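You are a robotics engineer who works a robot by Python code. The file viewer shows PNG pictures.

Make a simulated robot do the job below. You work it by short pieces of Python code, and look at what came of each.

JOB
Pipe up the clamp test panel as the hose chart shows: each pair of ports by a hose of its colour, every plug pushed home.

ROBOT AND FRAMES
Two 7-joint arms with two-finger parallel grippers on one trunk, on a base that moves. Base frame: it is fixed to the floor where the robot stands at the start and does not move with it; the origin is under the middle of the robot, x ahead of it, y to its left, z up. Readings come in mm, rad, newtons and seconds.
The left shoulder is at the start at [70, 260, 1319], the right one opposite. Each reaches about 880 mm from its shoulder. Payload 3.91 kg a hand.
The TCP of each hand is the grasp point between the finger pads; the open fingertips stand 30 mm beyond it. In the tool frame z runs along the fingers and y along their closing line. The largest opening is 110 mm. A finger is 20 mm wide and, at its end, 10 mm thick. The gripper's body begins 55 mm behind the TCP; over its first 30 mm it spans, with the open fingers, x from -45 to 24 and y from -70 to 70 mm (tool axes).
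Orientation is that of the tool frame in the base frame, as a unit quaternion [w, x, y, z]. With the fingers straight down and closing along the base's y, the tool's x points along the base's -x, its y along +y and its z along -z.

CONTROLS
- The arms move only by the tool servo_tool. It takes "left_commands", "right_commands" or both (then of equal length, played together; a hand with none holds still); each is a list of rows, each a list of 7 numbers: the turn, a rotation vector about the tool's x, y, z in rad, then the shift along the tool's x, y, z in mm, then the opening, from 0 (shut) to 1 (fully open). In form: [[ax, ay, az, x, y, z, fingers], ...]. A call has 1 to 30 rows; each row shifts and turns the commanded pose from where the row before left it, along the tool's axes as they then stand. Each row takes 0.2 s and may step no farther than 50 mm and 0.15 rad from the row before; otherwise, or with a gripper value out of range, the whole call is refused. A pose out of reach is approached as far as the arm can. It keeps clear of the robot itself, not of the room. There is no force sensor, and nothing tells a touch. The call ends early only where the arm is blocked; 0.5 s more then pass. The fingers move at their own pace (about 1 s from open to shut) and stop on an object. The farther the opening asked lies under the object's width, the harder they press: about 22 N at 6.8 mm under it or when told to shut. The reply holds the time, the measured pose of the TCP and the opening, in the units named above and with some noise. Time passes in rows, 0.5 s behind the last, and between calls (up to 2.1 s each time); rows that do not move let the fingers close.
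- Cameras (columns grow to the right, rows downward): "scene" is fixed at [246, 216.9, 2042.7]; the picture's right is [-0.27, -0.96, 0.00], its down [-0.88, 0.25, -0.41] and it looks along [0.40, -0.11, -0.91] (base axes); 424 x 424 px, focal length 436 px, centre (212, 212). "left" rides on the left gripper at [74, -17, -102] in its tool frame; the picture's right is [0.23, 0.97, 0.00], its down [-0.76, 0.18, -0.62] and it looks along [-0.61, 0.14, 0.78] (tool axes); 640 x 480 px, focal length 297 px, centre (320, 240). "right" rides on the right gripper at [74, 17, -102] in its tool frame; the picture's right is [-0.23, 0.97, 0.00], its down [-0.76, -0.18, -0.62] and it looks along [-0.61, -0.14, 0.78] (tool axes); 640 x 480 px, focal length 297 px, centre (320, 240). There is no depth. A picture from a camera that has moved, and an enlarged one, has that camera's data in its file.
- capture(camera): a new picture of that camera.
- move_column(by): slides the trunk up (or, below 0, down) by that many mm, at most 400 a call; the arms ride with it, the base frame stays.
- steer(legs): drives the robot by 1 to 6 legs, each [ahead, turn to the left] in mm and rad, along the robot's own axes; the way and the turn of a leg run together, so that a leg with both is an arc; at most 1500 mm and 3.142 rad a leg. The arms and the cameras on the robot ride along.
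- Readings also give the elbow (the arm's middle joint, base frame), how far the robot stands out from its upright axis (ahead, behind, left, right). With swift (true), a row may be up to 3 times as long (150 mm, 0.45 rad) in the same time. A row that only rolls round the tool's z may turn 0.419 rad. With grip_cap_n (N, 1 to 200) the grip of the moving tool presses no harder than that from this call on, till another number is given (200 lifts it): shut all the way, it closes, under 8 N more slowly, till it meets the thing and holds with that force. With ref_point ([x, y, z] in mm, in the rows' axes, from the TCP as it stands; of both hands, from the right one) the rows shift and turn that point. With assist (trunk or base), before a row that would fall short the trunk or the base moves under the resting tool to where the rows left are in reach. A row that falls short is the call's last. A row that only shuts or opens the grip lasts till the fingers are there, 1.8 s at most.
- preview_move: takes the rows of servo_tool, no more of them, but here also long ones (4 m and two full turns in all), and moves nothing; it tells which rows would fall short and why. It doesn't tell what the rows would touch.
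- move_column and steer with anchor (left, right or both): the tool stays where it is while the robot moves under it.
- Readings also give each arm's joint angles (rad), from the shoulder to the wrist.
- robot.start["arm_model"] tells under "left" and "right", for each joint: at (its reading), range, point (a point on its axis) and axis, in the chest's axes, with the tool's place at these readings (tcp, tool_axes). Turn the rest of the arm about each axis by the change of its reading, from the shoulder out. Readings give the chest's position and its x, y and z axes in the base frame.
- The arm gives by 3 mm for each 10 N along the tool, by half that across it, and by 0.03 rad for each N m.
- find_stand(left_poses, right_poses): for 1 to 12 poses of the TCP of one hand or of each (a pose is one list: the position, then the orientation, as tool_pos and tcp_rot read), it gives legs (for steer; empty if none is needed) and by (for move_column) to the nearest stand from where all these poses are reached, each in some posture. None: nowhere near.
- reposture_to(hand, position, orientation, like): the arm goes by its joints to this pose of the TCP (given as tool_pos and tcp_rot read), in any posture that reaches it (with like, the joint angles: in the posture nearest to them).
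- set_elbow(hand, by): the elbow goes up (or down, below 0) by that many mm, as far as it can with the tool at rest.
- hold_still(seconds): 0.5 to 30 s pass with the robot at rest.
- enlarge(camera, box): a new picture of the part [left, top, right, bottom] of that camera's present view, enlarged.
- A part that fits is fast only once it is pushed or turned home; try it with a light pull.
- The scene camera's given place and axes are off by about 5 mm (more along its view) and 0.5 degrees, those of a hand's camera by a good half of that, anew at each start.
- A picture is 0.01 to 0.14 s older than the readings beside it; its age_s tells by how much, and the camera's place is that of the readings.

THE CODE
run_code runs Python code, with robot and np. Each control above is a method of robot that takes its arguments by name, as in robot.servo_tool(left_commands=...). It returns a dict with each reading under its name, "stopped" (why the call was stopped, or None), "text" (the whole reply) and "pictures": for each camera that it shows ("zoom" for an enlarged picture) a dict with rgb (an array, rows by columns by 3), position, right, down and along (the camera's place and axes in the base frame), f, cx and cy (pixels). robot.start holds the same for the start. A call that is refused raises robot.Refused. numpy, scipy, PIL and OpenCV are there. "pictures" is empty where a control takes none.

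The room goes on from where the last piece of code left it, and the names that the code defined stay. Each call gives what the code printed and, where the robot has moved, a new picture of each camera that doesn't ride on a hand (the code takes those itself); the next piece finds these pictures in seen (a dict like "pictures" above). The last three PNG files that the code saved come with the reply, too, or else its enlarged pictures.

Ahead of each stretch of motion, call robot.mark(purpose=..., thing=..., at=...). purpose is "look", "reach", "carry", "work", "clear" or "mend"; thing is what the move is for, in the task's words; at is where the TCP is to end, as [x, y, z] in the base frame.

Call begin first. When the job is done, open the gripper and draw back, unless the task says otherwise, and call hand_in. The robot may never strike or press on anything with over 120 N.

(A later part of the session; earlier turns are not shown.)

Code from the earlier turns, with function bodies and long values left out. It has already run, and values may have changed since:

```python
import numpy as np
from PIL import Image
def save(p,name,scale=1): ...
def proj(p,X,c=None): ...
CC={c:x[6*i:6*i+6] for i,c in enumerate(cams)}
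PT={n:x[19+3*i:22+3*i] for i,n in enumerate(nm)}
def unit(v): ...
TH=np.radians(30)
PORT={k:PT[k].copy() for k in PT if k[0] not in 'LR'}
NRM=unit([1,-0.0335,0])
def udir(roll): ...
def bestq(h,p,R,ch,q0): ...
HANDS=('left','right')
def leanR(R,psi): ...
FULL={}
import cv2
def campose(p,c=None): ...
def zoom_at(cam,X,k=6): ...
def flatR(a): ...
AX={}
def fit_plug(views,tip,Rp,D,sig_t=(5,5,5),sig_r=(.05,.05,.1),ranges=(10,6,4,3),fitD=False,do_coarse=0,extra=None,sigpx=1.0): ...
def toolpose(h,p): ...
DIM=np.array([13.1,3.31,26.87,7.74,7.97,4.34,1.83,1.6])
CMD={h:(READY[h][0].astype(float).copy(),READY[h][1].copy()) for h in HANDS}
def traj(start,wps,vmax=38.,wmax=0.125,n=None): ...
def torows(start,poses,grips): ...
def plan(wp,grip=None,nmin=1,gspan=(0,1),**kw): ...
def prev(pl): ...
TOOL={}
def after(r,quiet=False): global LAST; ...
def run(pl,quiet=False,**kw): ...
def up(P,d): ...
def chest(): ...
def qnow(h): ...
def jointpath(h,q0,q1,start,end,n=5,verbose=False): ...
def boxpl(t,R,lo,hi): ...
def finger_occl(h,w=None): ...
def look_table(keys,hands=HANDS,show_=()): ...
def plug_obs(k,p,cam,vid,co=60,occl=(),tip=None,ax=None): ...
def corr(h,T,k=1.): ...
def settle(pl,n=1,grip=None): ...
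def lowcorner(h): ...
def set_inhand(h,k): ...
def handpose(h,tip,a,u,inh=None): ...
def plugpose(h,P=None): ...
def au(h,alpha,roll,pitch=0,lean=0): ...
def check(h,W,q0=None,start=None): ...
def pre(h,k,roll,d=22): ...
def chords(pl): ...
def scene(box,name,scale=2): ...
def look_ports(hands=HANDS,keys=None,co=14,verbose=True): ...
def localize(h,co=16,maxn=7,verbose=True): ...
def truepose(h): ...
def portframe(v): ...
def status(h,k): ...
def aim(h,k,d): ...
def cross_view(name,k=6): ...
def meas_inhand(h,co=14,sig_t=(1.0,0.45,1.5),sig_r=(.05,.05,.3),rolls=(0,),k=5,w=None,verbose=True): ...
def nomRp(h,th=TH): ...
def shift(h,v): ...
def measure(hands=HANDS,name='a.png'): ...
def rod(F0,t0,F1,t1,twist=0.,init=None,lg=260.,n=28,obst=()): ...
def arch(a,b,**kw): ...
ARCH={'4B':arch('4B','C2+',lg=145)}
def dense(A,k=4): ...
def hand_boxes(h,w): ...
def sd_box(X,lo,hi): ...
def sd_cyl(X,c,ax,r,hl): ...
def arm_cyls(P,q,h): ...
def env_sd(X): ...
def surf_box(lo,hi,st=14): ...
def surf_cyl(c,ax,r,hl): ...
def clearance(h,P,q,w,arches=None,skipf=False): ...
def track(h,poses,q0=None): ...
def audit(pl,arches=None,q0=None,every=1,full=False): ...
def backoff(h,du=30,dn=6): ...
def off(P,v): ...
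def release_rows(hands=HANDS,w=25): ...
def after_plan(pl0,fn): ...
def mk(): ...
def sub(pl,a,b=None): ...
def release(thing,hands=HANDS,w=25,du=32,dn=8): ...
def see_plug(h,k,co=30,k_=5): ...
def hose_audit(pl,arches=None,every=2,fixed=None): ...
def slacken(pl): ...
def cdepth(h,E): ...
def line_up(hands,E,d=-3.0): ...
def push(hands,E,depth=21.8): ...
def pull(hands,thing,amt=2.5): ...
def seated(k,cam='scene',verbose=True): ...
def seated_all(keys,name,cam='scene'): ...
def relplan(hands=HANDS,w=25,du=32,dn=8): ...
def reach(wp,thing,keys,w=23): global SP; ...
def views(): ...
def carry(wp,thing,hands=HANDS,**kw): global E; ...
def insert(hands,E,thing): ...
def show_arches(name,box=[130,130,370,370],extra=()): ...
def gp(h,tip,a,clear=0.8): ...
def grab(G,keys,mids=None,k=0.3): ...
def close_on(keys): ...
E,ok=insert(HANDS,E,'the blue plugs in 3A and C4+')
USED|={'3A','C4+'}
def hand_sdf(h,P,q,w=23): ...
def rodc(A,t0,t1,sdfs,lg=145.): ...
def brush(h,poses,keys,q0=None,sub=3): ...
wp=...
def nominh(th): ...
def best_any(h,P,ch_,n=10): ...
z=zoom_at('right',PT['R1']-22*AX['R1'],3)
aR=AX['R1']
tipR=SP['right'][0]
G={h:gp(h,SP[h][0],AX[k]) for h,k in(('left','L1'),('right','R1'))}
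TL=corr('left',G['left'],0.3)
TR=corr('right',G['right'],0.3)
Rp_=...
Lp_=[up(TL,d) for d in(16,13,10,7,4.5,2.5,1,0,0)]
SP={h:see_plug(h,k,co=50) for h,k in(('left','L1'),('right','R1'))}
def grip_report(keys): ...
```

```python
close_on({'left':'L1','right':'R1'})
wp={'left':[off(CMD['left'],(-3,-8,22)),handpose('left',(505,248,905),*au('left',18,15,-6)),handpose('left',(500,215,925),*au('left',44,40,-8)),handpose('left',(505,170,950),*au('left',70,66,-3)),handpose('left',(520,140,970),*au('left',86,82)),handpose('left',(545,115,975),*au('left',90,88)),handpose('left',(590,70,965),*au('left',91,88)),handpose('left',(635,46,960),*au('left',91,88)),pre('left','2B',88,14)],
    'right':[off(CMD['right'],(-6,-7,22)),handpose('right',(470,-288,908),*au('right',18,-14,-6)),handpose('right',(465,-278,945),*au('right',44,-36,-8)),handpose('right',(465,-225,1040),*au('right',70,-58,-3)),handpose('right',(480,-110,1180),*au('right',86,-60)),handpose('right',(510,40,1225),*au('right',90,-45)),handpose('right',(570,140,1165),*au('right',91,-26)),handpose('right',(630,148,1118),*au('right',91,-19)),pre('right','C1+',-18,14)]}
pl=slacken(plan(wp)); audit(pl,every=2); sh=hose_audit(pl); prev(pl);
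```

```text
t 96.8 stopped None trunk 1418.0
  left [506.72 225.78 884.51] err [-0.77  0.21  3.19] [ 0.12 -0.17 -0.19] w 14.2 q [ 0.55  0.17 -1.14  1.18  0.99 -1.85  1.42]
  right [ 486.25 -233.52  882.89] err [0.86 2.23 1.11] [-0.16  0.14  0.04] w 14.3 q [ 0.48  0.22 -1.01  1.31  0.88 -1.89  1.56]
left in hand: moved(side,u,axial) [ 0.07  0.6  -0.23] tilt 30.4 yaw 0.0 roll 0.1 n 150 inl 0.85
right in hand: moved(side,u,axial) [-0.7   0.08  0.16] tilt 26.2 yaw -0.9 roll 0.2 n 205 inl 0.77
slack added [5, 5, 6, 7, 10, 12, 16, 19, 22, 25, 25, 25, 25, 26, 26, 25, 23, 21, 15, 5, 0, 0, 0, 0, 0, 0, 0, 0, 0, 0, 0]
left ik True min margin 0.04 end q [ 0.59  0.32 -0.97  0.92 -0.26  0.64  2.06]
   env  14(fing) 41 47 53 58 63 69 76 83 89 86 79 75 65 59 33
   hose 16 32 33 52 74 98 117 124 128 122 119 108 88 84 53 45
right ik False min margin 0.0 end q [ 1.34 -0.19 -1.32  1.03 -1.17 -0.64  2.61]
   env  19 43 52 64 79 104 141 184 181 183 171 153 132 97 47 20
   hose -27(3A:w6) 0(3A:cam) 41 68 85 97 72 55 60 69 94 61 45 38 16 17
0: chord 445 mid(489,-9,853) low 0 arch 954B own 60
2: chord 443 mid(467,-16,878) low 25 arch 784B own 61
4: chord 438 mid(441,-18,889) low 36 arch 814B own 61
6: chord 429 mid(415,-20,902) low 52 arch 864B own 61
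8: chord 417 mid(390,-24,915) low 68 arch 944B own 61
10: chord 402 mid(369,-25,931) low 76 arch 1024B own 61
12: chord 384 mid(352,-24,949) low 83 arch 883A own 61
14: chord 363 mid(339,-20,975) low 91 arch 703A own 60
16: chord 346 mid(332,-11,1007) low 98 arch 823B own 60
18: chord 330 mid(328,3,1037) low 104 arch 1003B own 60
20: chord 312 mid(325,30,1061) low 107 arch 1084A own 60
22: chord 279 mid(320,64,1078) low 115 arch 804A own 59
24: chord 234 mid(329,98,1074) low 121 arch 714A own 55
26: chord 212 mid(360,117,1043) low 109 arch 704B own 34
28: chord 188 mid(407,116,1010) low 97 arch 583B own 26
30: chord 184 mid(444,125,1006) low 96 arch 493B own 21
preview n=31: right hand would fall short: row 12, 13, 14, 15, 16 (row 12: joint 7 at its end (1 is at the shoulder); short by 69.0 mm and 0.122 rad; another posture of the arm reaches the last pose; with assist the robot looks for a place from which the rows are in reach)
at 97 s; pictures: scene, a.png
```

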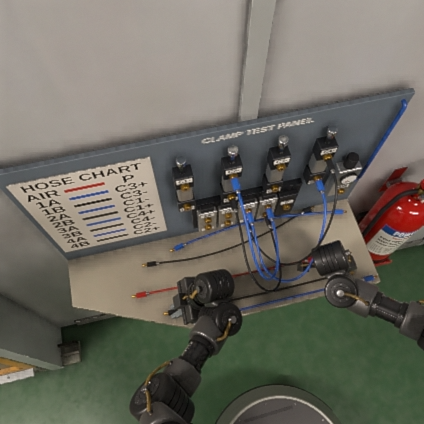

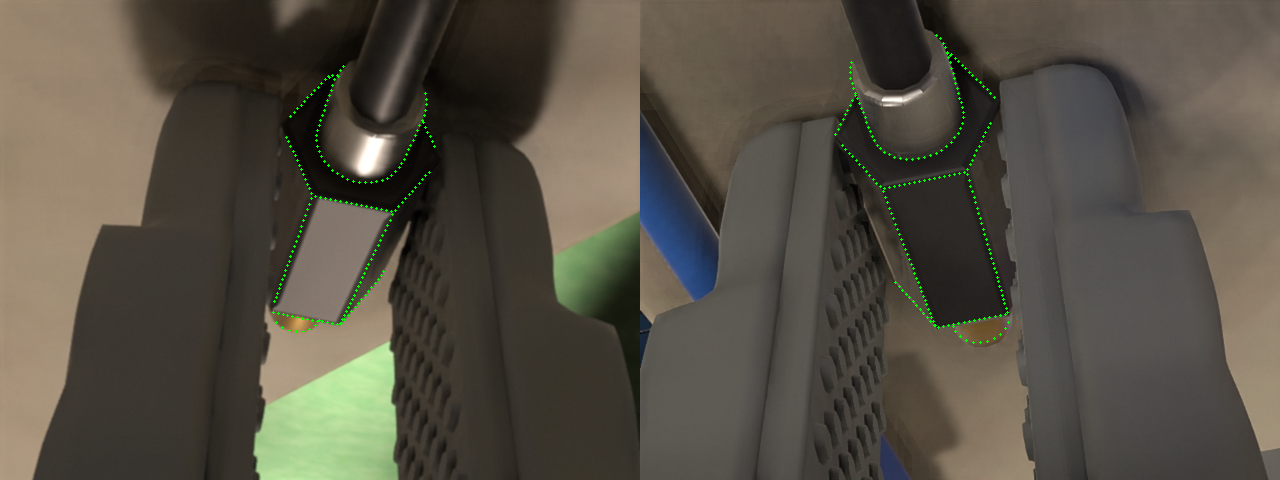

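```python
check('right',wp['right'])
def describe(h,P):
    t,a=plugpose(h,P); sg=1 if h=='left' else -1; u=unit(-P[1][:,2]+(P[1][:,2]@a)*a); al=np.degrees(np.arctan2(a[0],sg*a[1])); pit=np.degrees(np.arcsin(a[2])); w=unit(np.cross([0,0,1],a)); return t.round(),round(al),round(np.degrees(np.arctan2(u@w,u@np.cross(a,w)))),round(pit)
for pos in [(480,-110,1180),(510,40,1225),(570,140,1165),(520,-110,1250),(550,40,1270)]:
    best=[]
    for al in(80,95,110):
        for ro in(-80,-60,-40):
            for pit in(-15,0,15):
                P=handpose('right',pos,*au('right',al,ro,pit)); q,e,mg,J=bestq('right',P[0],P[1],chest(),np.array([0.9,0.4,-0.9,1.7,-0.9,-0.4,2.5])); best.append((round(mg-e/10,2),al,ro,pit,q.round(2)))
    best.sort(key=lambda b:-b[0]); print(pos); [print('    ',b) for b in best[:3]+[b for b in best if b[3]==0][:2]]
```

```text
right [ 479. -243.  904.] [ 0.34  0.22 -0.62  1.51  0.01 -1.92  2.13] e 0.0 mg 0.09 wrist [ 484. -163. 1076.] elbow [ 218. -325. 1075.]
    right [ 452. -254.  937.] [ 0.15  0.41 -0.62  1.92  0.02 -1.69  1.92] e 0.0 mg 0.32 wrist [ 391. -204. 1110.] elbow [ 147. -393. 1071.]
    right [ 428. -261.  971.] [ 0.1   0.83 -0.72  2.15 -0.36 -1.05  2.38] e 0.0 mg 0.36 wrist [ 311. -286. 1118.] elbow [ 120. -525. 1150.]
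    right [ 420. -232. 1055.] [-0.07  0.95 -0.49  2.24 -0.33 -0.43  2.18] e 0.0 mg 0.27 wrist [ 296. -341. 1149.] elbow [  81. -559. 1184.]
    right [ 438. -129. 1193.] [ 0.95  1.01 -1.29  2.42 -0.4  -0.51  2.66] e 0.1 mg 0.09 wrist [ 344. -271. 1277.] elbow [ 259. -565. 1295.]
    right [ 469.   22. 1243.] [ 1.17  0.29 -0.98  2.22 -1.46 -0.66  3.3 ] e 2.9 mg -0.3 wrist [ 388. -101. 1360.] elbow [ 417. -344. 1289.]
    right [ 529.  128. 1188.] [ 1.3  -0.07 -1.21  1.59 -1.44 -0.72  3.05] e 0.2 mg -0.05 wrist [ 447.   51. 1340.] elbow [ 435. -205. 1330.]
    right [ 589.  139. 1142.] [ 1.34 -0.14 -1.35  1.22 -1.23 -0.64  2.74] e 0.0 mg 0.24 wrist [ 506.   81. 1303.] elbow [ 432. -176. 1340.]
    right [ 623.  140. 1137.] [ 1.36 -0.19 -1.35  1.03 -1.16 -0.61  2.64] e 0.0 mg 0.21 wrist [ 538.   89. 1299.] elbow [ 429. -158. 1347.]
(480, -110, 1180)
     (np.float64(0.55), 110, -80, 15, array([ 0.41,  0.85, -0.62,  1.96, -0.62,  0.46,  2.07]))
     (np.float64(0.5), 110, -80, 0, array([ 0.48,  0.86, -0.6 ,  2.01, -0.74,  0.38,  2.37]))
     (np.float64(0.37), 95, -80, 15, array([ 0.11,  0.65, -0.24,  2.14, -0.73,  0.12,  2.05]))
     (np.float64(0.5), 110, -80, 0, array([ 0.48,  0.86, -0.6 ,  2.01, -0.74,  0.38,  2.37]))
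     (np.float64(0.36), 110, -60, 0, array([ 0.81,  0.96, -0.88,  2.15, -0.79,  0.12,  2.45]))
(510, 40, 1225)
     (np.float64(0.56), 110, -80, 15, array([ 0.65,  0.52, -0.8 ,  1.95, -0.61,  0.11,  2.17]))
     (np.float64(0.51), 110, -80, 0, array([ 0.7 ,  0.49, -0.71,  1.98, -0.82,  0.03,  2.49]))
     (np.float64(0.41), 110, -60, 15, array([ 0.86,  0.56, -0.93,  2.11, -0.74, -0.24,  2.3 ]))
     (np.float64(0.51), 110, -80, 0, array([ 0.7 ,  0.49, -0.71,  1.98, -0.82,  0.03,  2.49]))
     (np.float64(0.36), 95, -80, 0, array([ 0.52,  0.39, -0.58,  2.16, -0.81, -0.36,  2.5 ]))
(570, 140, 1165)
     (np.float64(0.74), 110, -60, 15, array([ 1.02,  0.34, -1.3 ,  1.7 , -0.41, -0.16,  2.16]))
     (np.float64(0.73), 95, -80, 15, array([ 0.84,  0.33, -1.37,  1.7 ,  0.04, -0.12,  2.12]))
     (np.float64(0.73), 110, -80, 15, array([ 0.89,  0.32, -1.26,  1.52, -0.25,  0.25,  2.14]))
     (np.float64(0.68), 110, -80, 0, array([ 0.84,  0.27, -1.01,  1.55, -0.6 ,  0.11,  2.31]))
     (np.float64(0.67), 95, -80, 0, array([ 0.71,  0.26, -1.01,  1.74, -0.39, -0.26,  2.3 ]))
(520, -110, 1250)
     (np.float64(0.56), 110, -80, 15, array([ 0.6 ,  0.84, -0.61,  1.95, -0.66,  0.45,  2.25]))
     (np.float64(0.48), 110, -80, 0, array([ 0.67,  0.82, -0.54,  1.97, -0.85,  0.39,  2.52]))
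     (np.float64(0.42), 110, -60, 0, array([ 1.03,  0.92, -0.88,  2.08, -0.88,  0.21,  2.58]))
     (np.float64(0.48), 110, -80, 0, array([ 0.67,  0.82, -0.54,  1.97, -0.85,  0.39,  2.52]))
     (np.float64(0.42), 110, -60, 0, array([ 1.03,  0.92, -0.88,  2.08, -0.88,  0.21,  2.58]))
(550, 40, 1270)
     (np.float64(0.64), 110, -80, 15, array([ 0.8 ,  0.51, -0.8 ,  1.87, -0.64,  0.15,  2.27]))
     (np.float64(0.51), 110, -60, 15, array([ 1.03,  0.55, -0.96,  2.01, -0.75, -0.15,  2.39]))
     (np.float64(0.46), 95, -80, 15, array([ 0.6 ,  0.4 , -0.63,  2.06, -0.65, -0.26,  2.23]))
     (np.float64(0.45), 110, -80, 0, array([ 0.83,  0.45, -0.67,  1.88, -0.89,  0.07,  2.55]))
     (np.float64(0.4), 95, -80, 0, array([ 0.68,  0.35, -0.54,  2.07, -0.91, -0.33,  2.61]))
at 97 s; pictures: none, as the robot has not moved
```

```python
wp['right']=[off(CMD['right'],(-6,-7,22)),handpose('right',(470,-288,908),*au('right',18,-14,-6)),handpose('right',(470,-278,945),*au('right',46,-38,-8)),handpose('right',(475,-225,1040),*au('right',78,-66,0)),handpose('right',(490,-100,1180),*au('right',106,-76,8)),handpose('right',(520,65,1205),*au('right',110,-62,10)),handpose('right',(575,150,1150),*au('right',102,-34,8)),handpose('right',(630,149,1118),*au('right',93,-20,2)),pre('right','C1+',-18,14)]
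pl=slacken(plan(wp)); audit(pl,every=2); sh=hose_audit(pl,every=3); prev(pl);
```

```text
slack added [5, 6, 7, 8, 10, 13, 17, 21, 25, 27, 29, 30, 31, 33, 35, 39, 42, 43, 42, 40, 33, 17, 0, 0, 0, 0, 0, 0, 0, 0, 0, 0, 0, 0, 0]
left ik True min margin 0.04 end q [ 0.6   0.33 -1.02  0.92 -0.2   0.64  2.11]
   env  12(fing) 39 46 51 55 60 65 71 78 87 93 88 82 77 72 63 57 33
   hose 16 28 32 41 61 81 102 113 118 119 116 122 113 101 85 76 51 45
right ik True min margin 0.02 end q [ 1.29 -0.2  -1.21  1.02 -1.2  -0.73  2.54]
   env  18 43 51 62 75 93 118 148 179 169 140 125 127 109 87 71 45 20
   hose -27(3A:w6) -1(3A:cam) 39 65 82 98 84 62 47 46 45 22 34 20 10 5 12 17
0: chord 445 mid(485,-8,853) low 0 arch 964B own 60
3: chord 441 mid(457,-16,882) low 29 arch 794B own 61
6: chord 430 mid(421,-20,899) low 47 arch 854B own 61
9: chord 413 mid(388,-25,917) low 68 arch 944B own 61
12: chord 391 mid(364,-28,936) low 78 arch 983A own 61
15: chord 364 mid(345,-30,956) low 89 arch 693A own 61
18: chord 334 mid(335,-28,991) low 102 arch 733B own 61
21: chord 315 mid(338,-10,1026) low 106 arch 943B own 61
24: chord 265 mid(327,26,1047) low 111 arch 584A own 61
27: chord 202 mid(328,78,1057) low 117 arch 644A own 59
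30: chord 187 mid(365,110,1024) low 101 arch 684B own 39
33: chord 185 mid(431,120,1005) low 95 arch 513B own 24
34: chord 184 mid(444,125,1006) low 96 arch 493B own 21
preview n=35: every row is in reach
at 97 s; pictures: scene
```

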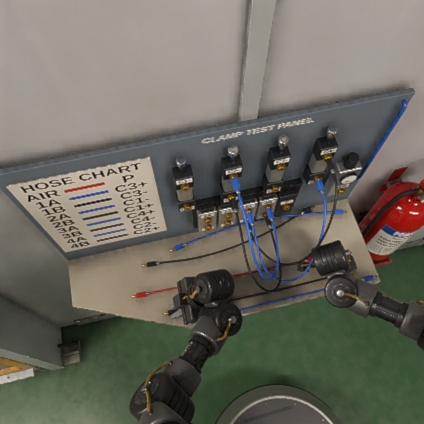

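```python
tL,aL=plugpose('left');tR,aR=plugpose('right'); print(tL,tR)
wp['left'][0]=handpose('left',tL+[2,-8,28],*au('left',5,7,-5)); wp['right'][0]=handpose('right',tR+[0,-5,28],*au('right',0,-8,-5))
wp['left'][1]=handpose('left',(508,250,915),*au('left',19,19,-8)); wp['right'][1]=handpose('right',(478,-283,915),*au('right',15,-19,-8))
wp['left'][2]=up(wp['left'][2],5)
pl=slacken(plan(wp)); audit(sub(pl,0,10)); sh=hose_audit(sub(pl,0,8),every=1); pv=prev(pl)
```

```text
[509.23 268.87 858.91] [ 483.3  -273.78  856.76]
slack added [3, 1, 3, 5, 9, 14, 20, 25, 29, 30, 31, 31, 32, 34, 37, 40, 41, 41, 40, 35, 20, 0, 0, 0, 0, 0, 0, 0, 0, 0, 0, 0, 0, 0]
left ik True min margin 0.12 end q [ 0.36  0.52 -1.21  1.96  0.77 -1.43  1.64]
   env  11(fing) 28 39 48 54 58 61 63 65 67
   hose 26 39 49 39 34 39 48 58 66 77
right ik True min margin 0.03 end q [-0.04 -0.2   0.63  2.1  -1.43 -1.08  1.75]
   env  13(fing) 31 45 55 62 67 71 75 81 89
   hose -25(3A:w6) -2(3A:stalk) -5(3A:cam) 16 37 59 69 78 87 95
0: chord 445 mid(483,-4,853) low 0 arch 964B own 60
1: chord 444 mid(490,-8,867) low 14 arch 804B own 61
2: chord 443 mid(478,-11,880) low 27 arch 714B own 61
3: chord 441 mid(463,-12,892) low 39 arch 674B own 61
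4: chord 438 mid(447,-14,901) low 48 arch 684B own 61
5: chord 433 mid(432,-16,907) low 54 arch 714B own 61
6: chord 428 mid(418,-18,912) low 61 arch 774B own 61
7: chord 422 mid(404,-20,916) low 68 arch 834B own 61
preview n=34: every row is in reach
at 97 s; pictures: scene
```

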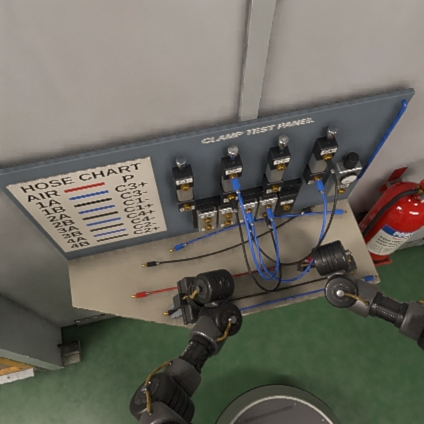

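```python
wp['left'][0]=handpose('left',tL+[2,-14,32],*au('left',5,7,-5)); wp['right'][0]=handpose('right',tR+[0,-11,22],*au('right',3,-10,-3))
wp['left'][1]=handpose('left',(508,238,918),*au('left',19,19,-8)); wp['right'][1]=handpose('right',(472,-296,898),*au('right',20,-26,-6))
wp['left'][2]=handpose('left',(500,205,932),*au('left',44,40,-8)); wp['right'][2]=handpose('right',(470,-282,938),*au('right',46,-42,-8))
pl=slacken(plan(wp)); audit(sub(pl,0,10)); sh=hose_audit(sub(pl,0,6),every=1); pv=prev(pl)
brush('right',[off(G['right'],(-4,-30,32)),off(G['right'],(0,-7,19)),CMD['right']]+pl['right'][0][:5],['3A'])
```

```text
slack added [2, 1, 2, 7, 10, 12, 13, 15, 18, 20, 22, 23, 24, 26, 29, 34, 36, 38, 38, 34, 19, 0, 0, 0, 0, 0, 0, 0, 0, 0, 0, 0, 0, 0]
left ik True min margin 0.1 end q [ 0.4   0.52 -1.26  1.96  0.76 -1.45  1.69]
   env  12(fing) 32 43 51 57 61 63 65 67 68
   hose 25 34 41 30 23 30 41 51 60 72
right ik True min margin 0.13 end q [-0.22  0.43 -0.1   2.1  -0.58 -0.88  1.96]
   env  8(fing) 19 26 31 35 42 50 59 69 80
   hose -29(3A:w6) -3(3A:w6) 8 30 53 71 87 92 98 105
0: chord 445 mid(480,-6,853) low 0 arch 984B own 60
1: chord 444 mid(489,-12,862) low 9 arch 874B own 61
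2: chord 443 mid(479,-17,872) low 18 arch 804B own 61
3: chord 441 mid(464,-21,880) low 26 arch 774B own 61
4: chord 439 mid(449,-23,888) low 33 arch 774B own 61
5: chord 435 mid(435,-25,895) low 42 arch 774B own 61
preview n=34: every row is in reach
3A [18, 8, -25] 0.32N | [29, 9, -38] 0.31N | [17, 3, -25] 0.42N | [1, -1, -2] 0.00N | - | - | -
at 97 s; pictures: scene
```

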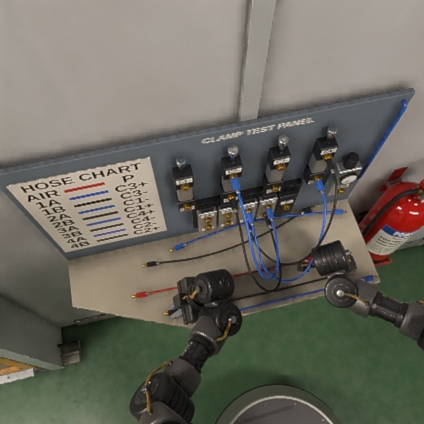

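```python
TG={'left':'2B','right':'C1+'}
carry(wp,'black hose to ports 2B and C1+')
```

```text
slack added [2, 1, 2, 7, 10, 12, 13, 15, 18, 20, 22, 23, 24, 26, 29, 34, 36, 38, 38, 34, 19, 0, 0, 0, 0, 0, 0, 0, 0, 0, 0, 0, 0, 0]
preview n=35: every row is in reach
t 105.0 stopped None trunk 1419.2
  left [619.09  71.09 961.24] err [0.67 1.44 0.07] [ 0.17 -0.15 -0.01] w 14.2 q [ 0.58  0.31 -0.9   0.9  -0.35  0.63  1.98]
  right [ 624.27  143.17 1136.78] err [ 1.33  2.91 -0.05] [-0.19 -0.22  0.1 ] w 14.3 q [ 1.18 -0.23 -0.99  1.   -1.22 -0.93  2.36]
left in hand: moved(side,u,axial) [ 0.24 -0.03 -0.5 ] tilt 30.6 yaw 0.4 roll 59.3 n 168 inl 0.86
left 2B tip rel port (in,left,up) [-14.87   1.04  -0.43] axis deg [-0.28 -0.31] give [0.62 1.46 0.07]
right in hand: moved(side,u,axial) [0.1  0.03 0.19] tilt 25.7 yaw -0.8 roll 0.2 n 190 inl 0.82
right C1+ tip rel port (in,left,up) [-13.15   1.72   0.41] axis deg [0.03 0.77] give [ 1.24  2.95 -0.05]
at 105 s; pictures: scene, a.png, b.png, c.png
```

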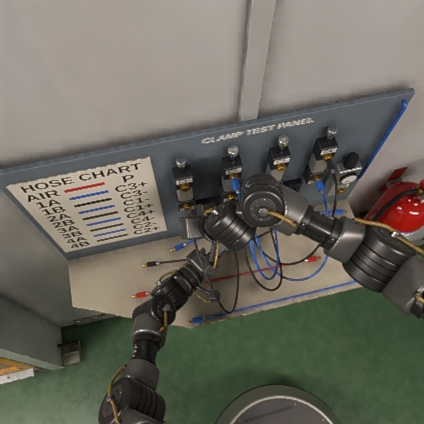

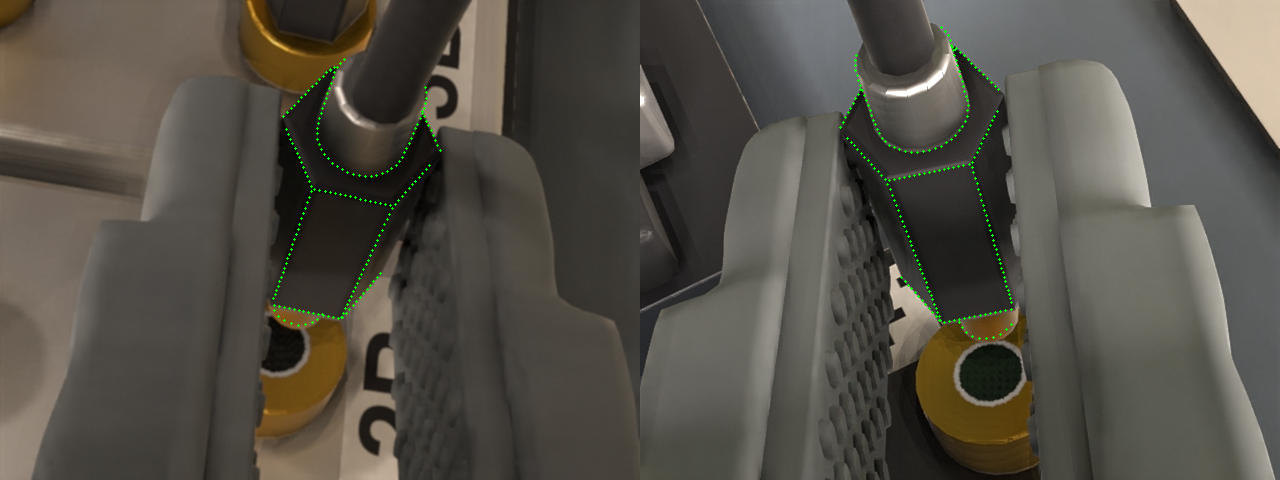

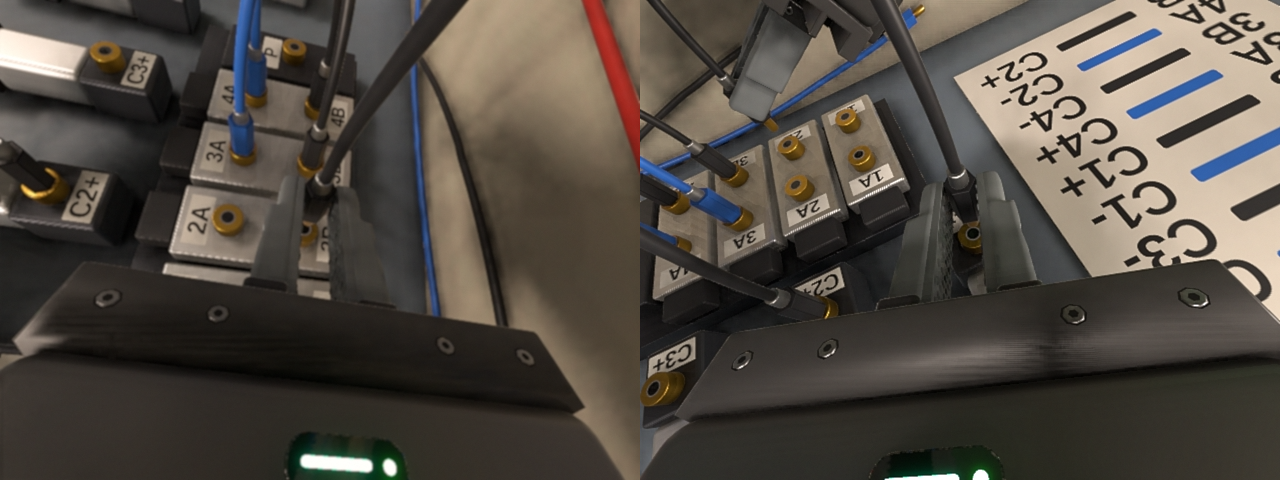

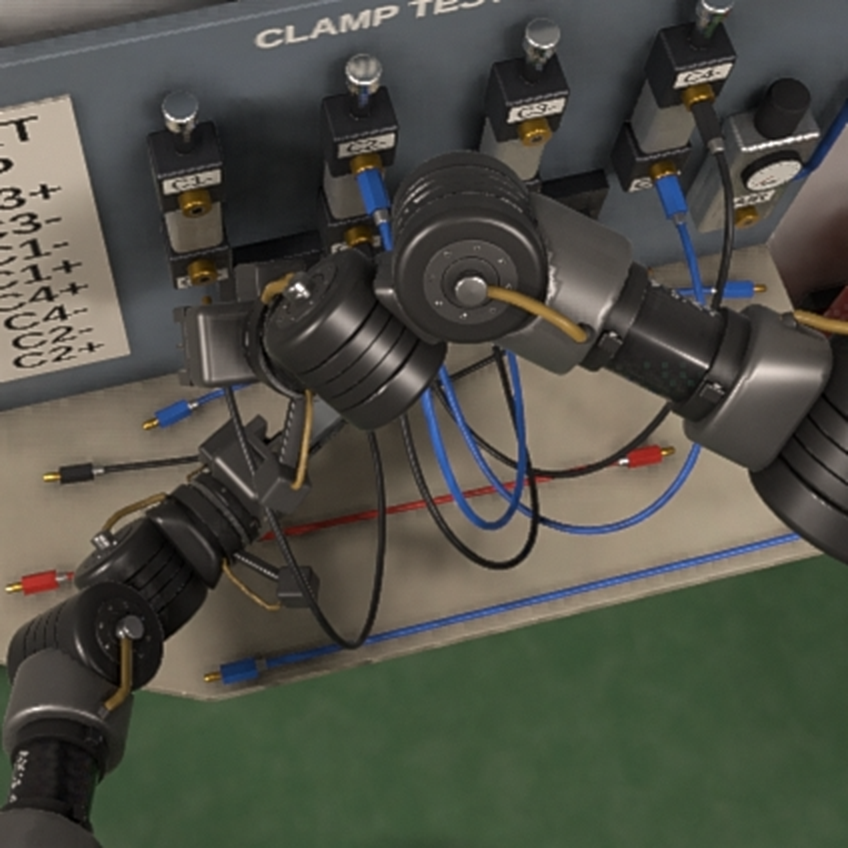

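```python
IGN={'2B','C1+'}; 
P=pre('right','C1+',-18,-14); Q,_=track('right',[P]); e,a=clearance('right',P,Q[0],14); print({k:round(v) for k,v in e.items()}); IGN=set()
pv=prev(plan({h:[shift(h,[37,0,0])] for h in HANDS},nmin=4))
def pull(hands,thing,amt=3.0):
    robot.mark(purpose='work',thing='light pull on '+thing,at=TOOL[hands[0]][0].tolist()); wp={}
    for h in hands:
        g=portframe(TOOL[h][0]-CMD[h][0]); wp[h]=[shift(h,[g[0]-amt,0.3*g[1],0.3*g[2]])]
    run(settle(plan(wp,nmin=3),1),quiet=True); return measure(hands)
if 'every row' in pv['text'] and min(e.values())>4:
    E,ok=insert(HANDS,E,'the black plugs in 2B and C1+'); print(ok); seated('2B','right')
```

```text
{'fing': 14, 'fing2': 21, 'rail': 11, 'body': 30, 'cam': 117, 'stalk': 96, 'flange': 36, 'w6': 64, 'w5': 59, 'fore': 90, 'elbow': 184}
preview n=4: every row is in reach
-- line up
left in hand: moved(side,u,axial) [0.11 0.37 0.11] tilt 29.5 yaw 0.2 roll 0.2 n 163 inl 0.88
left 2B tip rel port (in,left,up) [-1.24 -0.06  0.41] axis deg [ 1.13 -0.03] give [ 0.07 -0.14  1.31]
right in hand: moved(side,u,axial) [0.29 0.45 0.45] tilt 24.8 yaw -0.5 roll 59.7 n 188 inl 0.85
right C1+ tip rel port (in,left,up) [-0.93 -0.42 -0.19] axis deg [0.12 0.63] give [1.05 1.78 0.31]
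-- push
left in hand: moved(side,u,axial) [0.4  0.64 0.34] tilt 28.8 yaw 0.6 roll 0.0 n 157 inl 0.79
left 2B tip rel port (in,left,up) [13.51 -0.09 -0.24] axis deg [ 1.41 -0.7 ] give [-8.59  0.49  1.33]
right in hand: moved(side,u,axial) [-0.11  0.47  0.3 ] tilt 24.9 yaw -1.1 roll 60.0 n 194 inl 0.83
right C1+ tip rel port (in,left,up) [13.03 -0.36  0.19] axis deg [-0.13 -0.72] give [-7.56  1.58  1.56]
2B scene depth [12.55 -0.03  0.  ] n 21 inl 0.95 sd 0.4
C1+ scene depth [13.3 -0.   0. ] n 0 inl 0 sd 3.0
-- pull
left in hand: moved(side,u,axial) [0.41 0.61 0.37] tilt 28.8 yaw 0.6 roll 0.0 n 154 inl 0.81
left 2B tip rel port (in,left,up) [14.01 -0.06 -0.29] axis deg [ 2.31 -0.76] give [ 3.18 -0.97 -0.31]
right in hand: moved(side,u,axial) [-0.08  0.45  0.24] tilt 25.0 yaw -1.1 roll 0.1 n 194 inl 0.83
right C1+ tip rel port (in,left,up) [12.71 -0.55  0.35] axis deg [-0.28 -0.19] give [1.93 0.58 0.32]
2B scene depth [12.1   0.01 -0.  ] n 10 inl 0.9 sd 0.53
C1+ scene depth [13.3 -0.   0. ] n 0 inl 0 sd 3.0
True
2B right depth [13.03 -0.01  0.01] n 26 inl 0.96 sd 0.16
at 109 s; pictures: scene, a.png, c.png
```

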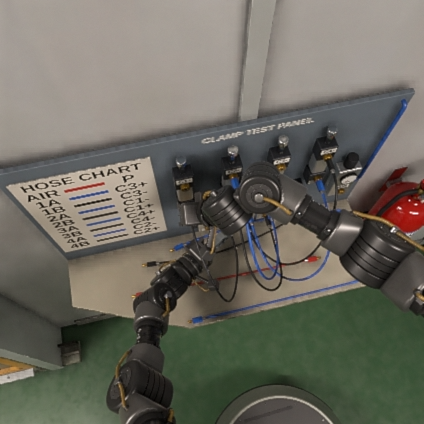

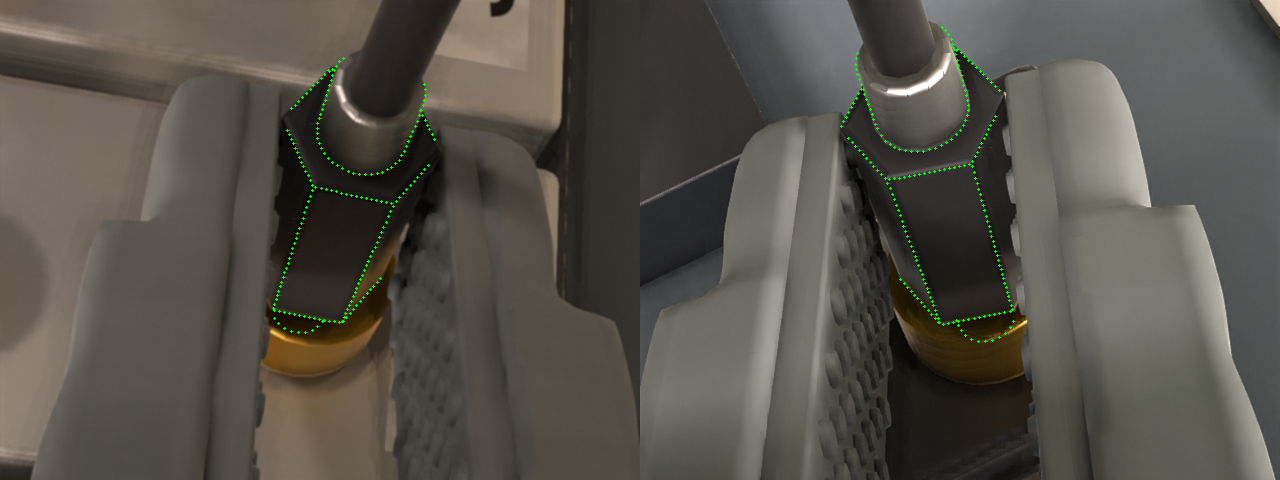

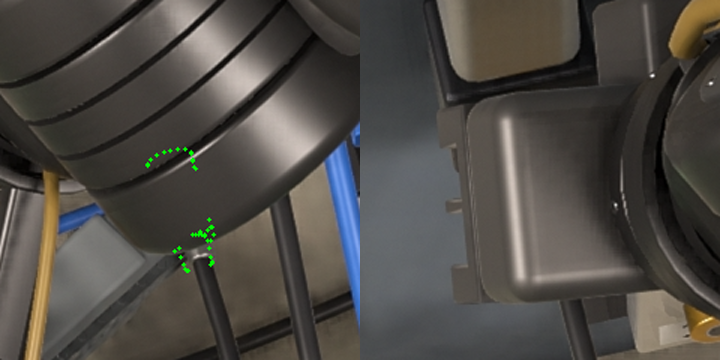

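```python
USED|={'2B','C1+'}; ARCH['2B']=arch('2B','C1+',lg=145); print(ARCH['2B'][::2].round())
show_arches('a.png')
FULL['scene']=robot.capture(camera='scene')['pictures']['scene']
for k in('L0','R0','L4','R4','L7','L8','R8'):
    z=zoom_at('scene',PT[k]-22*AX[k],6); o,R=campose(z,CC['scene'])
    t,Rq,_,inf=fit_plug([(z,o,R,())],PT[k],flatR(AX[k]),DIM,sig_t=(4,.3,4),sig_r=(.01,.1,.03),do_coarse=10,ranges=(6,4,3,2)); print(k,(t-PT[k]),inf['n'],round(inf['inl'],2))
```

```text
[[ 640.   44.  960.]
 [ 609.   45.  957.]
 [ 577.   49.  953.]
 [ 546.   56.  950.]
 [ 517.   68.  952.]
 [ 492.   85.  963.]
 [ 476.  105.  982.]
 [ 472.  124. 1007.]
 [ 480.  140. 1034.]
 [ 498.  149. 1058.]
 [ 522.  154. 1078.]
 [ 550.  154. 1094.]
 [ 580.  152. 1104.]
 [ 612.  150. 1111.]
 [ 643.  148. 1113.]]
L0 [ 0.01 -0.04  0.  ] 104 1.0
R0 [ 2.57  3.15 -0.01] 19 0.95
L4 [0.1 0.1 0. ] 49 0.94
R4 [0.12 0.19 0.  ] 81 1.0
L7 [-0.22 -2.3  -0.  ] 78 1.0
L8 [-0.01  0.02 -0.  ] 81 0.98
R8 [5.88 3.02 0.01] 36 0.81
at 109 s; pictures: a.png
```

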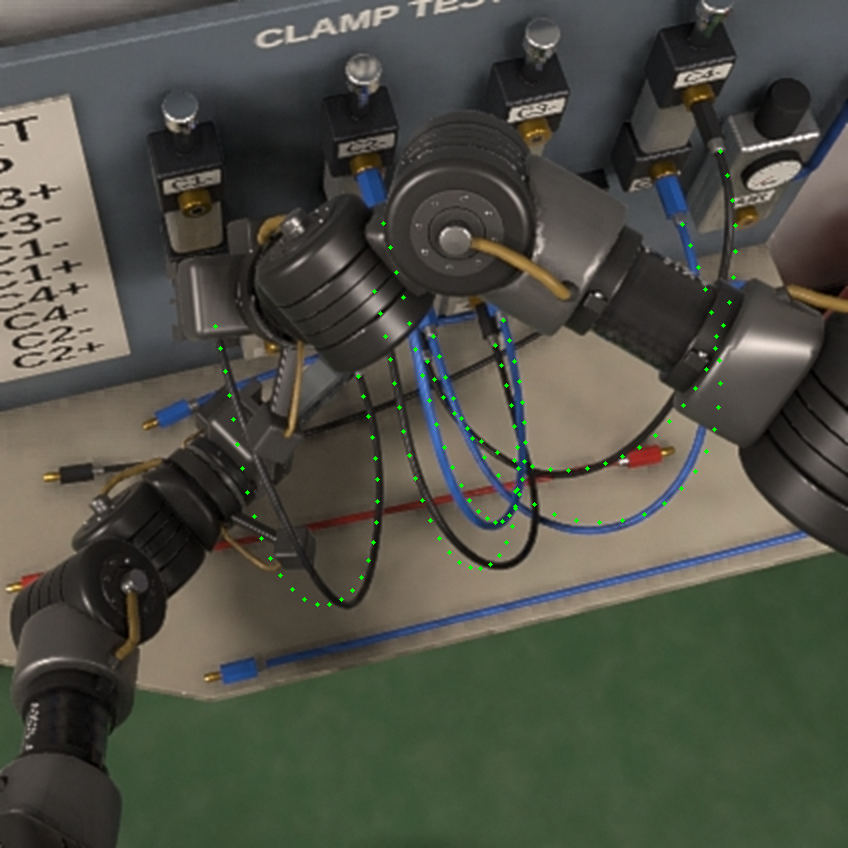

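```python
PT['L7']=PT['L7']+[-0.2,-2.3,0]
THH={'left':np.radians(27),'right':TH}
G={'left':gp('left',PT['L0'],AX['L0']),'right':gp('right',PT['R0'],AX['R0'])}
wp={'left':[handpose('left',(600,165,950),*au('left',80,80)),handpose('left',(520,240,930),*au('left',52,48)),handpose('left',(475,225,905),*au('left',22,20)),off((G['left'][0],leanR(G['left'][1],0.06)),(-3,4,19))],
    'right':[handpose('right',(590,150,1165),*au('right',101,-32,8)),handpose('right',(520,65,1215),*au('right',110,-62,10)),handpose('right',(490,-100,1180),*au('right',106,-76,8)),handpose('right',(470,-260,1030),*au('right',72,-60)),handpose('right',(460,-335,935),*au('right',30,-28)),off((G['right'][0],leanR(G['right'][1],0.06)),(-2,0,19))]}
pl=after_plan(relplan(du=25),lambda:plan(wp,grip={h:23/110 for h in HANDS},gspan=(0.5,0.7)))
IGN={'2B','C1+'}; Qe=audit(pl); IGN=set(); prev(pl)
Q,_=track('left',pl['left'][0]); brush('left',pl['left'][0][-12:]+[G['left']],['2B'],Q[-12],sub=2)
```

```text
right ik True min margin 0.1 end q [ 0.36  0.42 -0.93  1.6   0.47 -1.9   1.92]
   env  10(rail) 10(rail) 9(rail) 9(rail) 9(rail) 30 52 67 77 87 100 119 131 121 121 127 136 154 168 175 181 183 163 149 135 123 111 100 90 80 70 60 51 42 34 26 21 18
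   hose 4(2B:fing) 4(2B:fing) 6 16 13 11 11 12 16 26 22 23 30 47 29 25 48 45 57 60 73 81 90 97 107 118 128 135 129 124 118 103 88 68 51 40 18 6
left ik False min margin 0.0 end q [ 0.34 -0.4  -0.13  1.09  1.47 -0.77  0.36]
   env  15 15 19 22 24 37 51 58 58 59 60 62 64 66 67 66 64 63 62 60 59 58 56 55 53 52 50 48 46 44 42 39 36 32 28 23 20 18
   hose 3(2B:fing) 3(2B:fing) 5 15 22 20 30 45 61 63 64 66 68 70 71 72 72 72 70 68 64 60 55 50 44 38 32 26 21 15 10 4(2B:rail) -3(2B:rail) 0(2B:rail) 0(2B:body) -10(2B:body) -18(2B:body) -16(2B:body)
preview n=38: every row is in reach
2B - | - | - | - | - | [-1, -4, 2] 0.01N | - | - | [12, 10, -3] 0.30N | [20, 13, -9] 0.46N | [24, 14, -12] 0.54N | [33, 42, -17] 0.41N
at 109 s; pictures: scene
```

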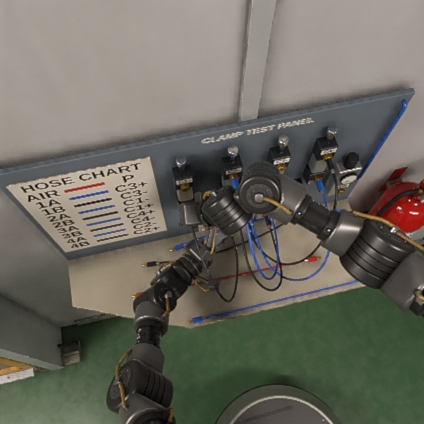

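```python
release('plugs in 2B and C1+',du=22,dn=16)
reach(wp,'plugs of the blue hose for 2A and C1-',{'left':'L0','right':'R0'}); scene([130,130,370,370],'c.png')
seated_all(['2B','C1+','3A','C4+'],'b.png')
```

```text
preview n=35: every row is in reach
t 121.4 stopped None trunk 1418.2
  left [467.86 172.55 902.61] err [ 0.21 -0.52  1.44] [-0.11 -0.26 -0.03] w 22.9 q [ 0.43  0.2  -0.98  1.5   0.3  -1.93  2.1 ]
  right [ 455.48 -291.49  900.74] err [ 0.32  1.13 -0.14] [-0.05  0.04 -0.04] w 23.7 q [ 0.5   0.44 -1.23  1.54  0.98 -1.97  1.63]
L0 seen [472.05 209.19 856.88] d [ 0.22 -0.58  0.04] yaw 0.0 n 233 inl 0.81
R0 seen [ 454.61 -332.87  856.84] d [-1.32  1.37  0.06] yaw -0.2 n 266 inl 0.92
2B scene depth [12.31 -0.02  0.  ] n 76 inl 0.99 sd 0.36
C1+ scene depth [13.14  0.03  0.  ] n 75 inl 0.96 sd 0.34
3A scene depth [13.07  0.04 -0.01] n 70 inl 1.0 sd 0.29
C4+ scene depth [12.95  0.04 -0.02] n 70 inl 1.0 sd 0.28
at 121 s; pictures: scene, a.png, c.png, b.png
```

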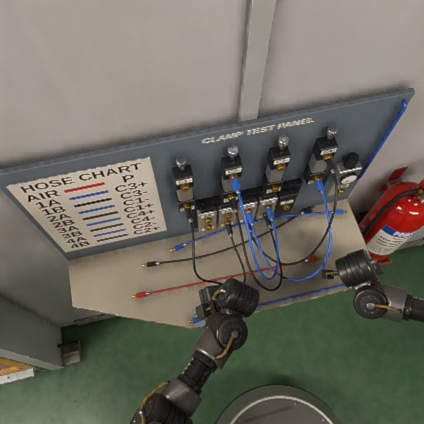

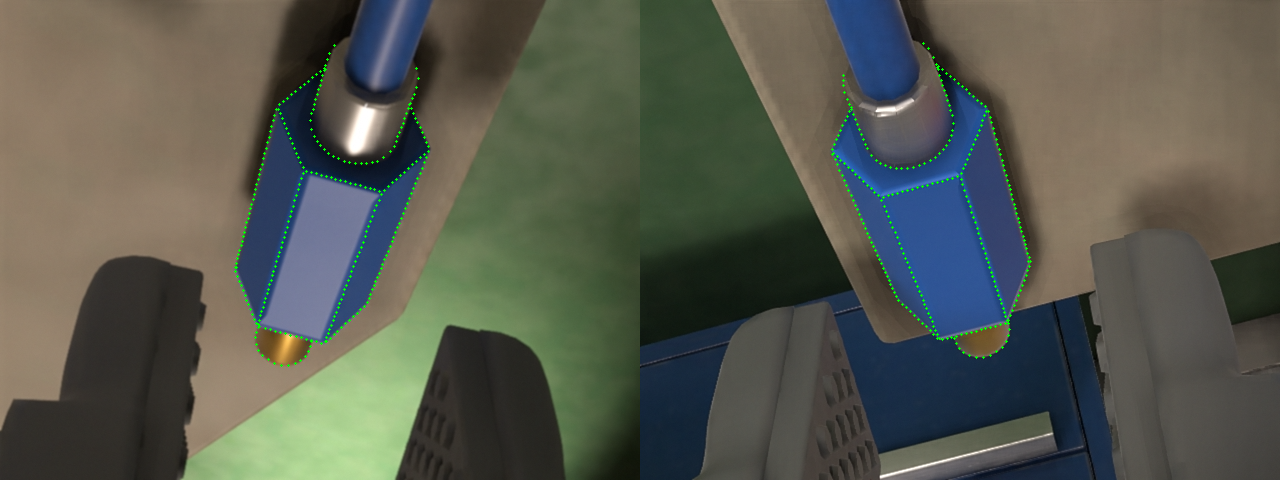

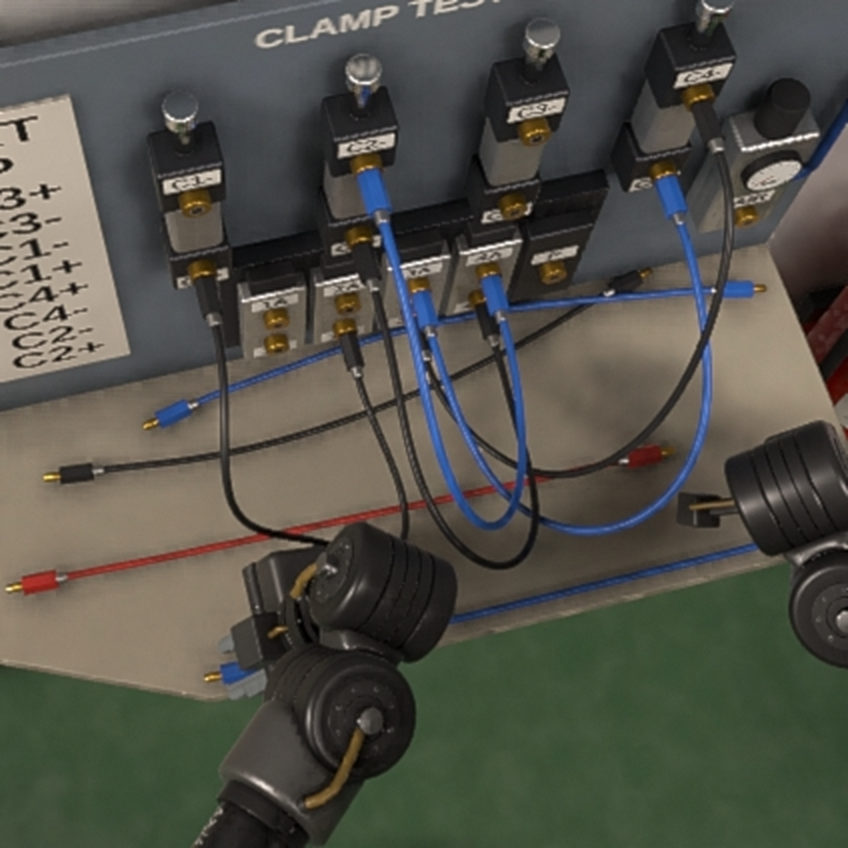

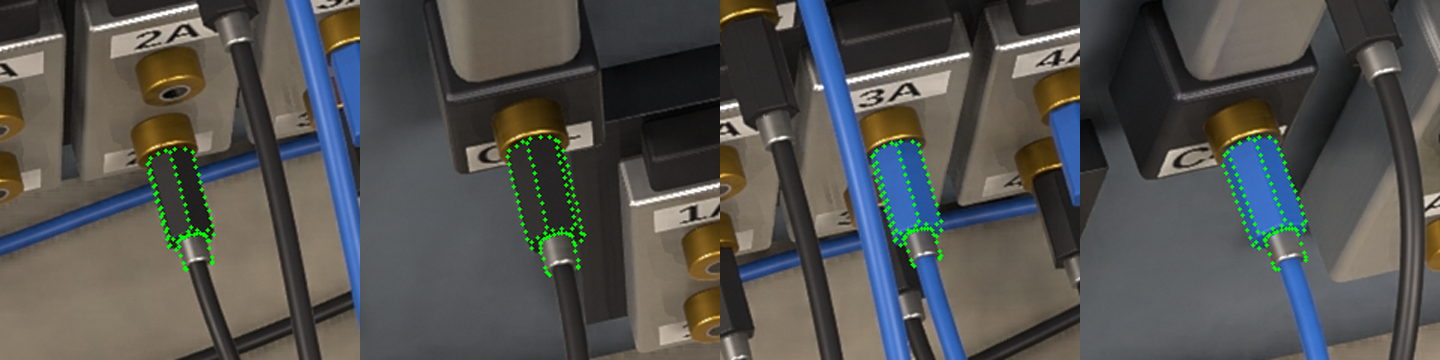

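```python
def descend(keys,k=0.3,w=23):
    global SP,G
    G={h:gp(h,SP[h][0],SP[h][1] if keys[h] in FRESH else AX[keys[h]]) for h in keys}; wp={}
    for h in keys: T=corr(h,G[h],k); wp[h]=[up(T,13),T]
    run(settle(plan(wp,nmin=4),1))
    SP={h:see_plug(h,keys[h],co=50) for h in keys}; grip_report(keys)
FRESH=set()
descend({'left':'L0','right':'R0'}); scene([150,230,290,350],'c.png');
```

```text
t 122.8 stopped None trunk 1418.2
  left [470.87 168.23 883.2 ] err [ 0.05 -0.42  1.47] [ 0.11 -0.08 -0.08] w 22.9 q [ 0.43  0.14 -0.94  1.38  0.29 -1.89  2.05]
  right [ 456.85 -289.94  881.74] err [ 1.12  1.65 -0.18] [-0.06 -0.05  0.13] w 23.7 q [ 0.47  0.38 -1.16  1.44  0.97 -1.94  1.55]
L0 seen [471.61 209.5  857.25] d [-0.22 -0.26  0.4 ] yaw 0.2 n 238 inl 0.93
R0 seen [ 455.8  -333.02  856.  ] d [-0.13  1.21 -0.78] yaw -0.0 n 268 inl 0.87
left corner below axis 5.3 behind tip 36.5 side 0.4 yaw 0.3
right corner below axis 5.2 behind tip 36.7 side 0.2 yaw -0.2
at 123 s; pictures: scene, b.png, c.png
```

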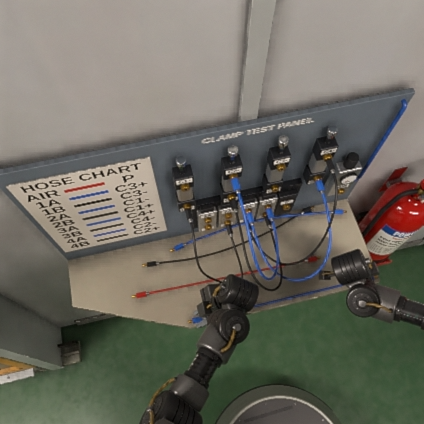

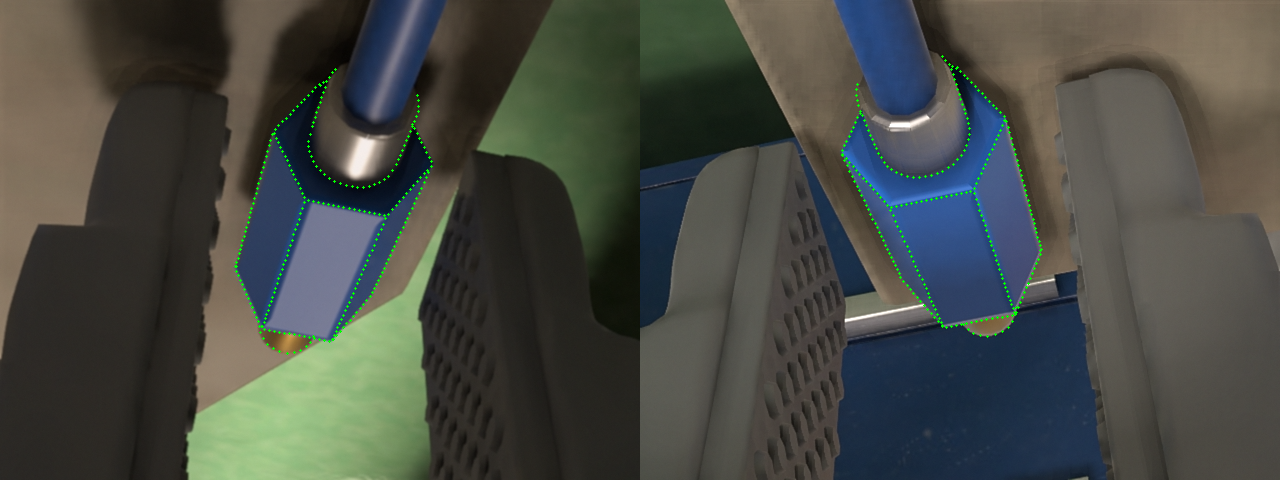

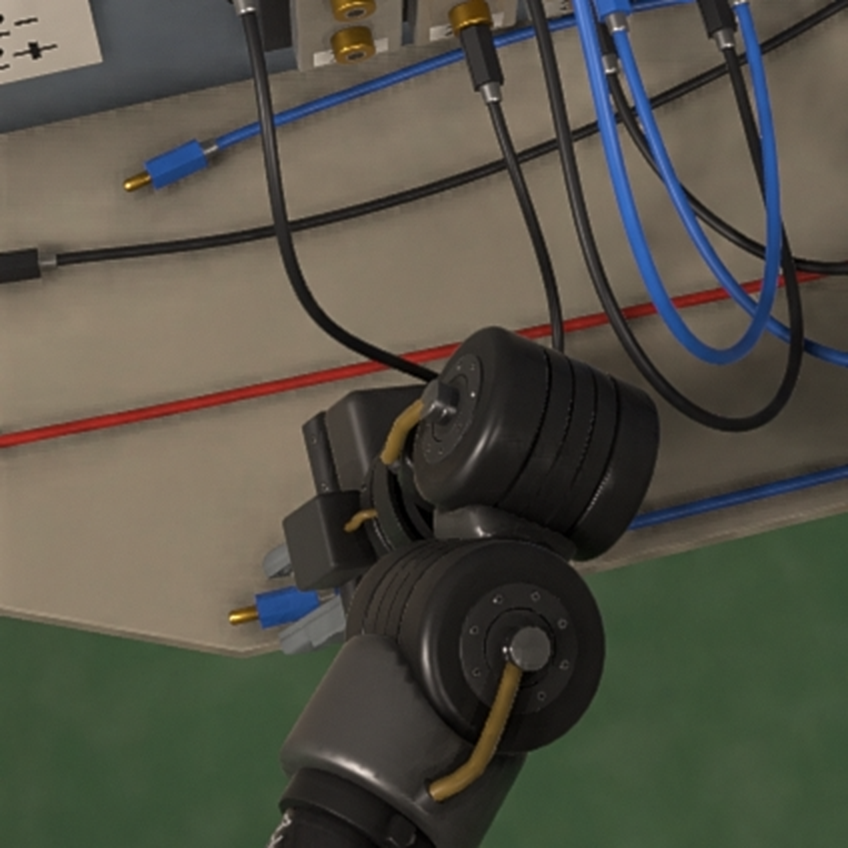

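```python
close_on({'left':'L0','right':'R0'})
z=scene([170,280,250,350],'b.png'); im=np.array(Image.open('b.png')); t,R=TOOL['left']
def drawbox(im,z,t,R,lo,hi,col,s=2):
    c=np.array([[x,y,zz] for x in(lo[0],hi[0]) for y in(lo[1],hi[1]) for zz in(lo[2],hi[2])],float); U=proj(z,c@R.T+t,CC['scene'])*s
    for i in range(8):
        for b in(1,2,4):
            if not i&b: cv2.line(im,tuple(U[i].astype(int)),tuple(U[i|b].astype(int)),col,1)
drawbox(im,z,t,R,(-45,-52,-85),(24,52,-55),(0,255,0)); drawbox(im,z,t,R,(-65,-16,-135),(-40,16,-100),(255,255,0)); drawbox(im,z,t,R,*hand_boxes('left',14)['cam'],(255,0,0))
Image.fromarray(im).save('b.png')
```

```text
t 123.6 stopped None trunk 1418.2
  left [470.82 168.3  882.92] err [ 0.   -0.35  1.18] [ 0.08 -0.15 -0.12] w 14.5 q [ 0.43  0.15 -0.94  1.38  0.29 -1.89  2.05]
  right [ 456.85 -289.86  881.69] err [ 1.12  1.72 -0.23] [-0.09 -0.05  0.13] w 14.3 q [ 0.47  0.38 -1.16  1.44  0.97 -1.94  1.55]
left in hand: moved(side,u,axial) [ 0.03  0.44 -0.05] tilt 27.5 yaw 0.1 roll 0.4 n 174 inl 0.9
right in hand: moved(side,u,axial) [-0.1   0.02 -0.08] tilt 30.7 yaw -0.1 roll 59.5 n 194 inl 0.85
at 124 s; pictures: scene, a.png, b.png
```

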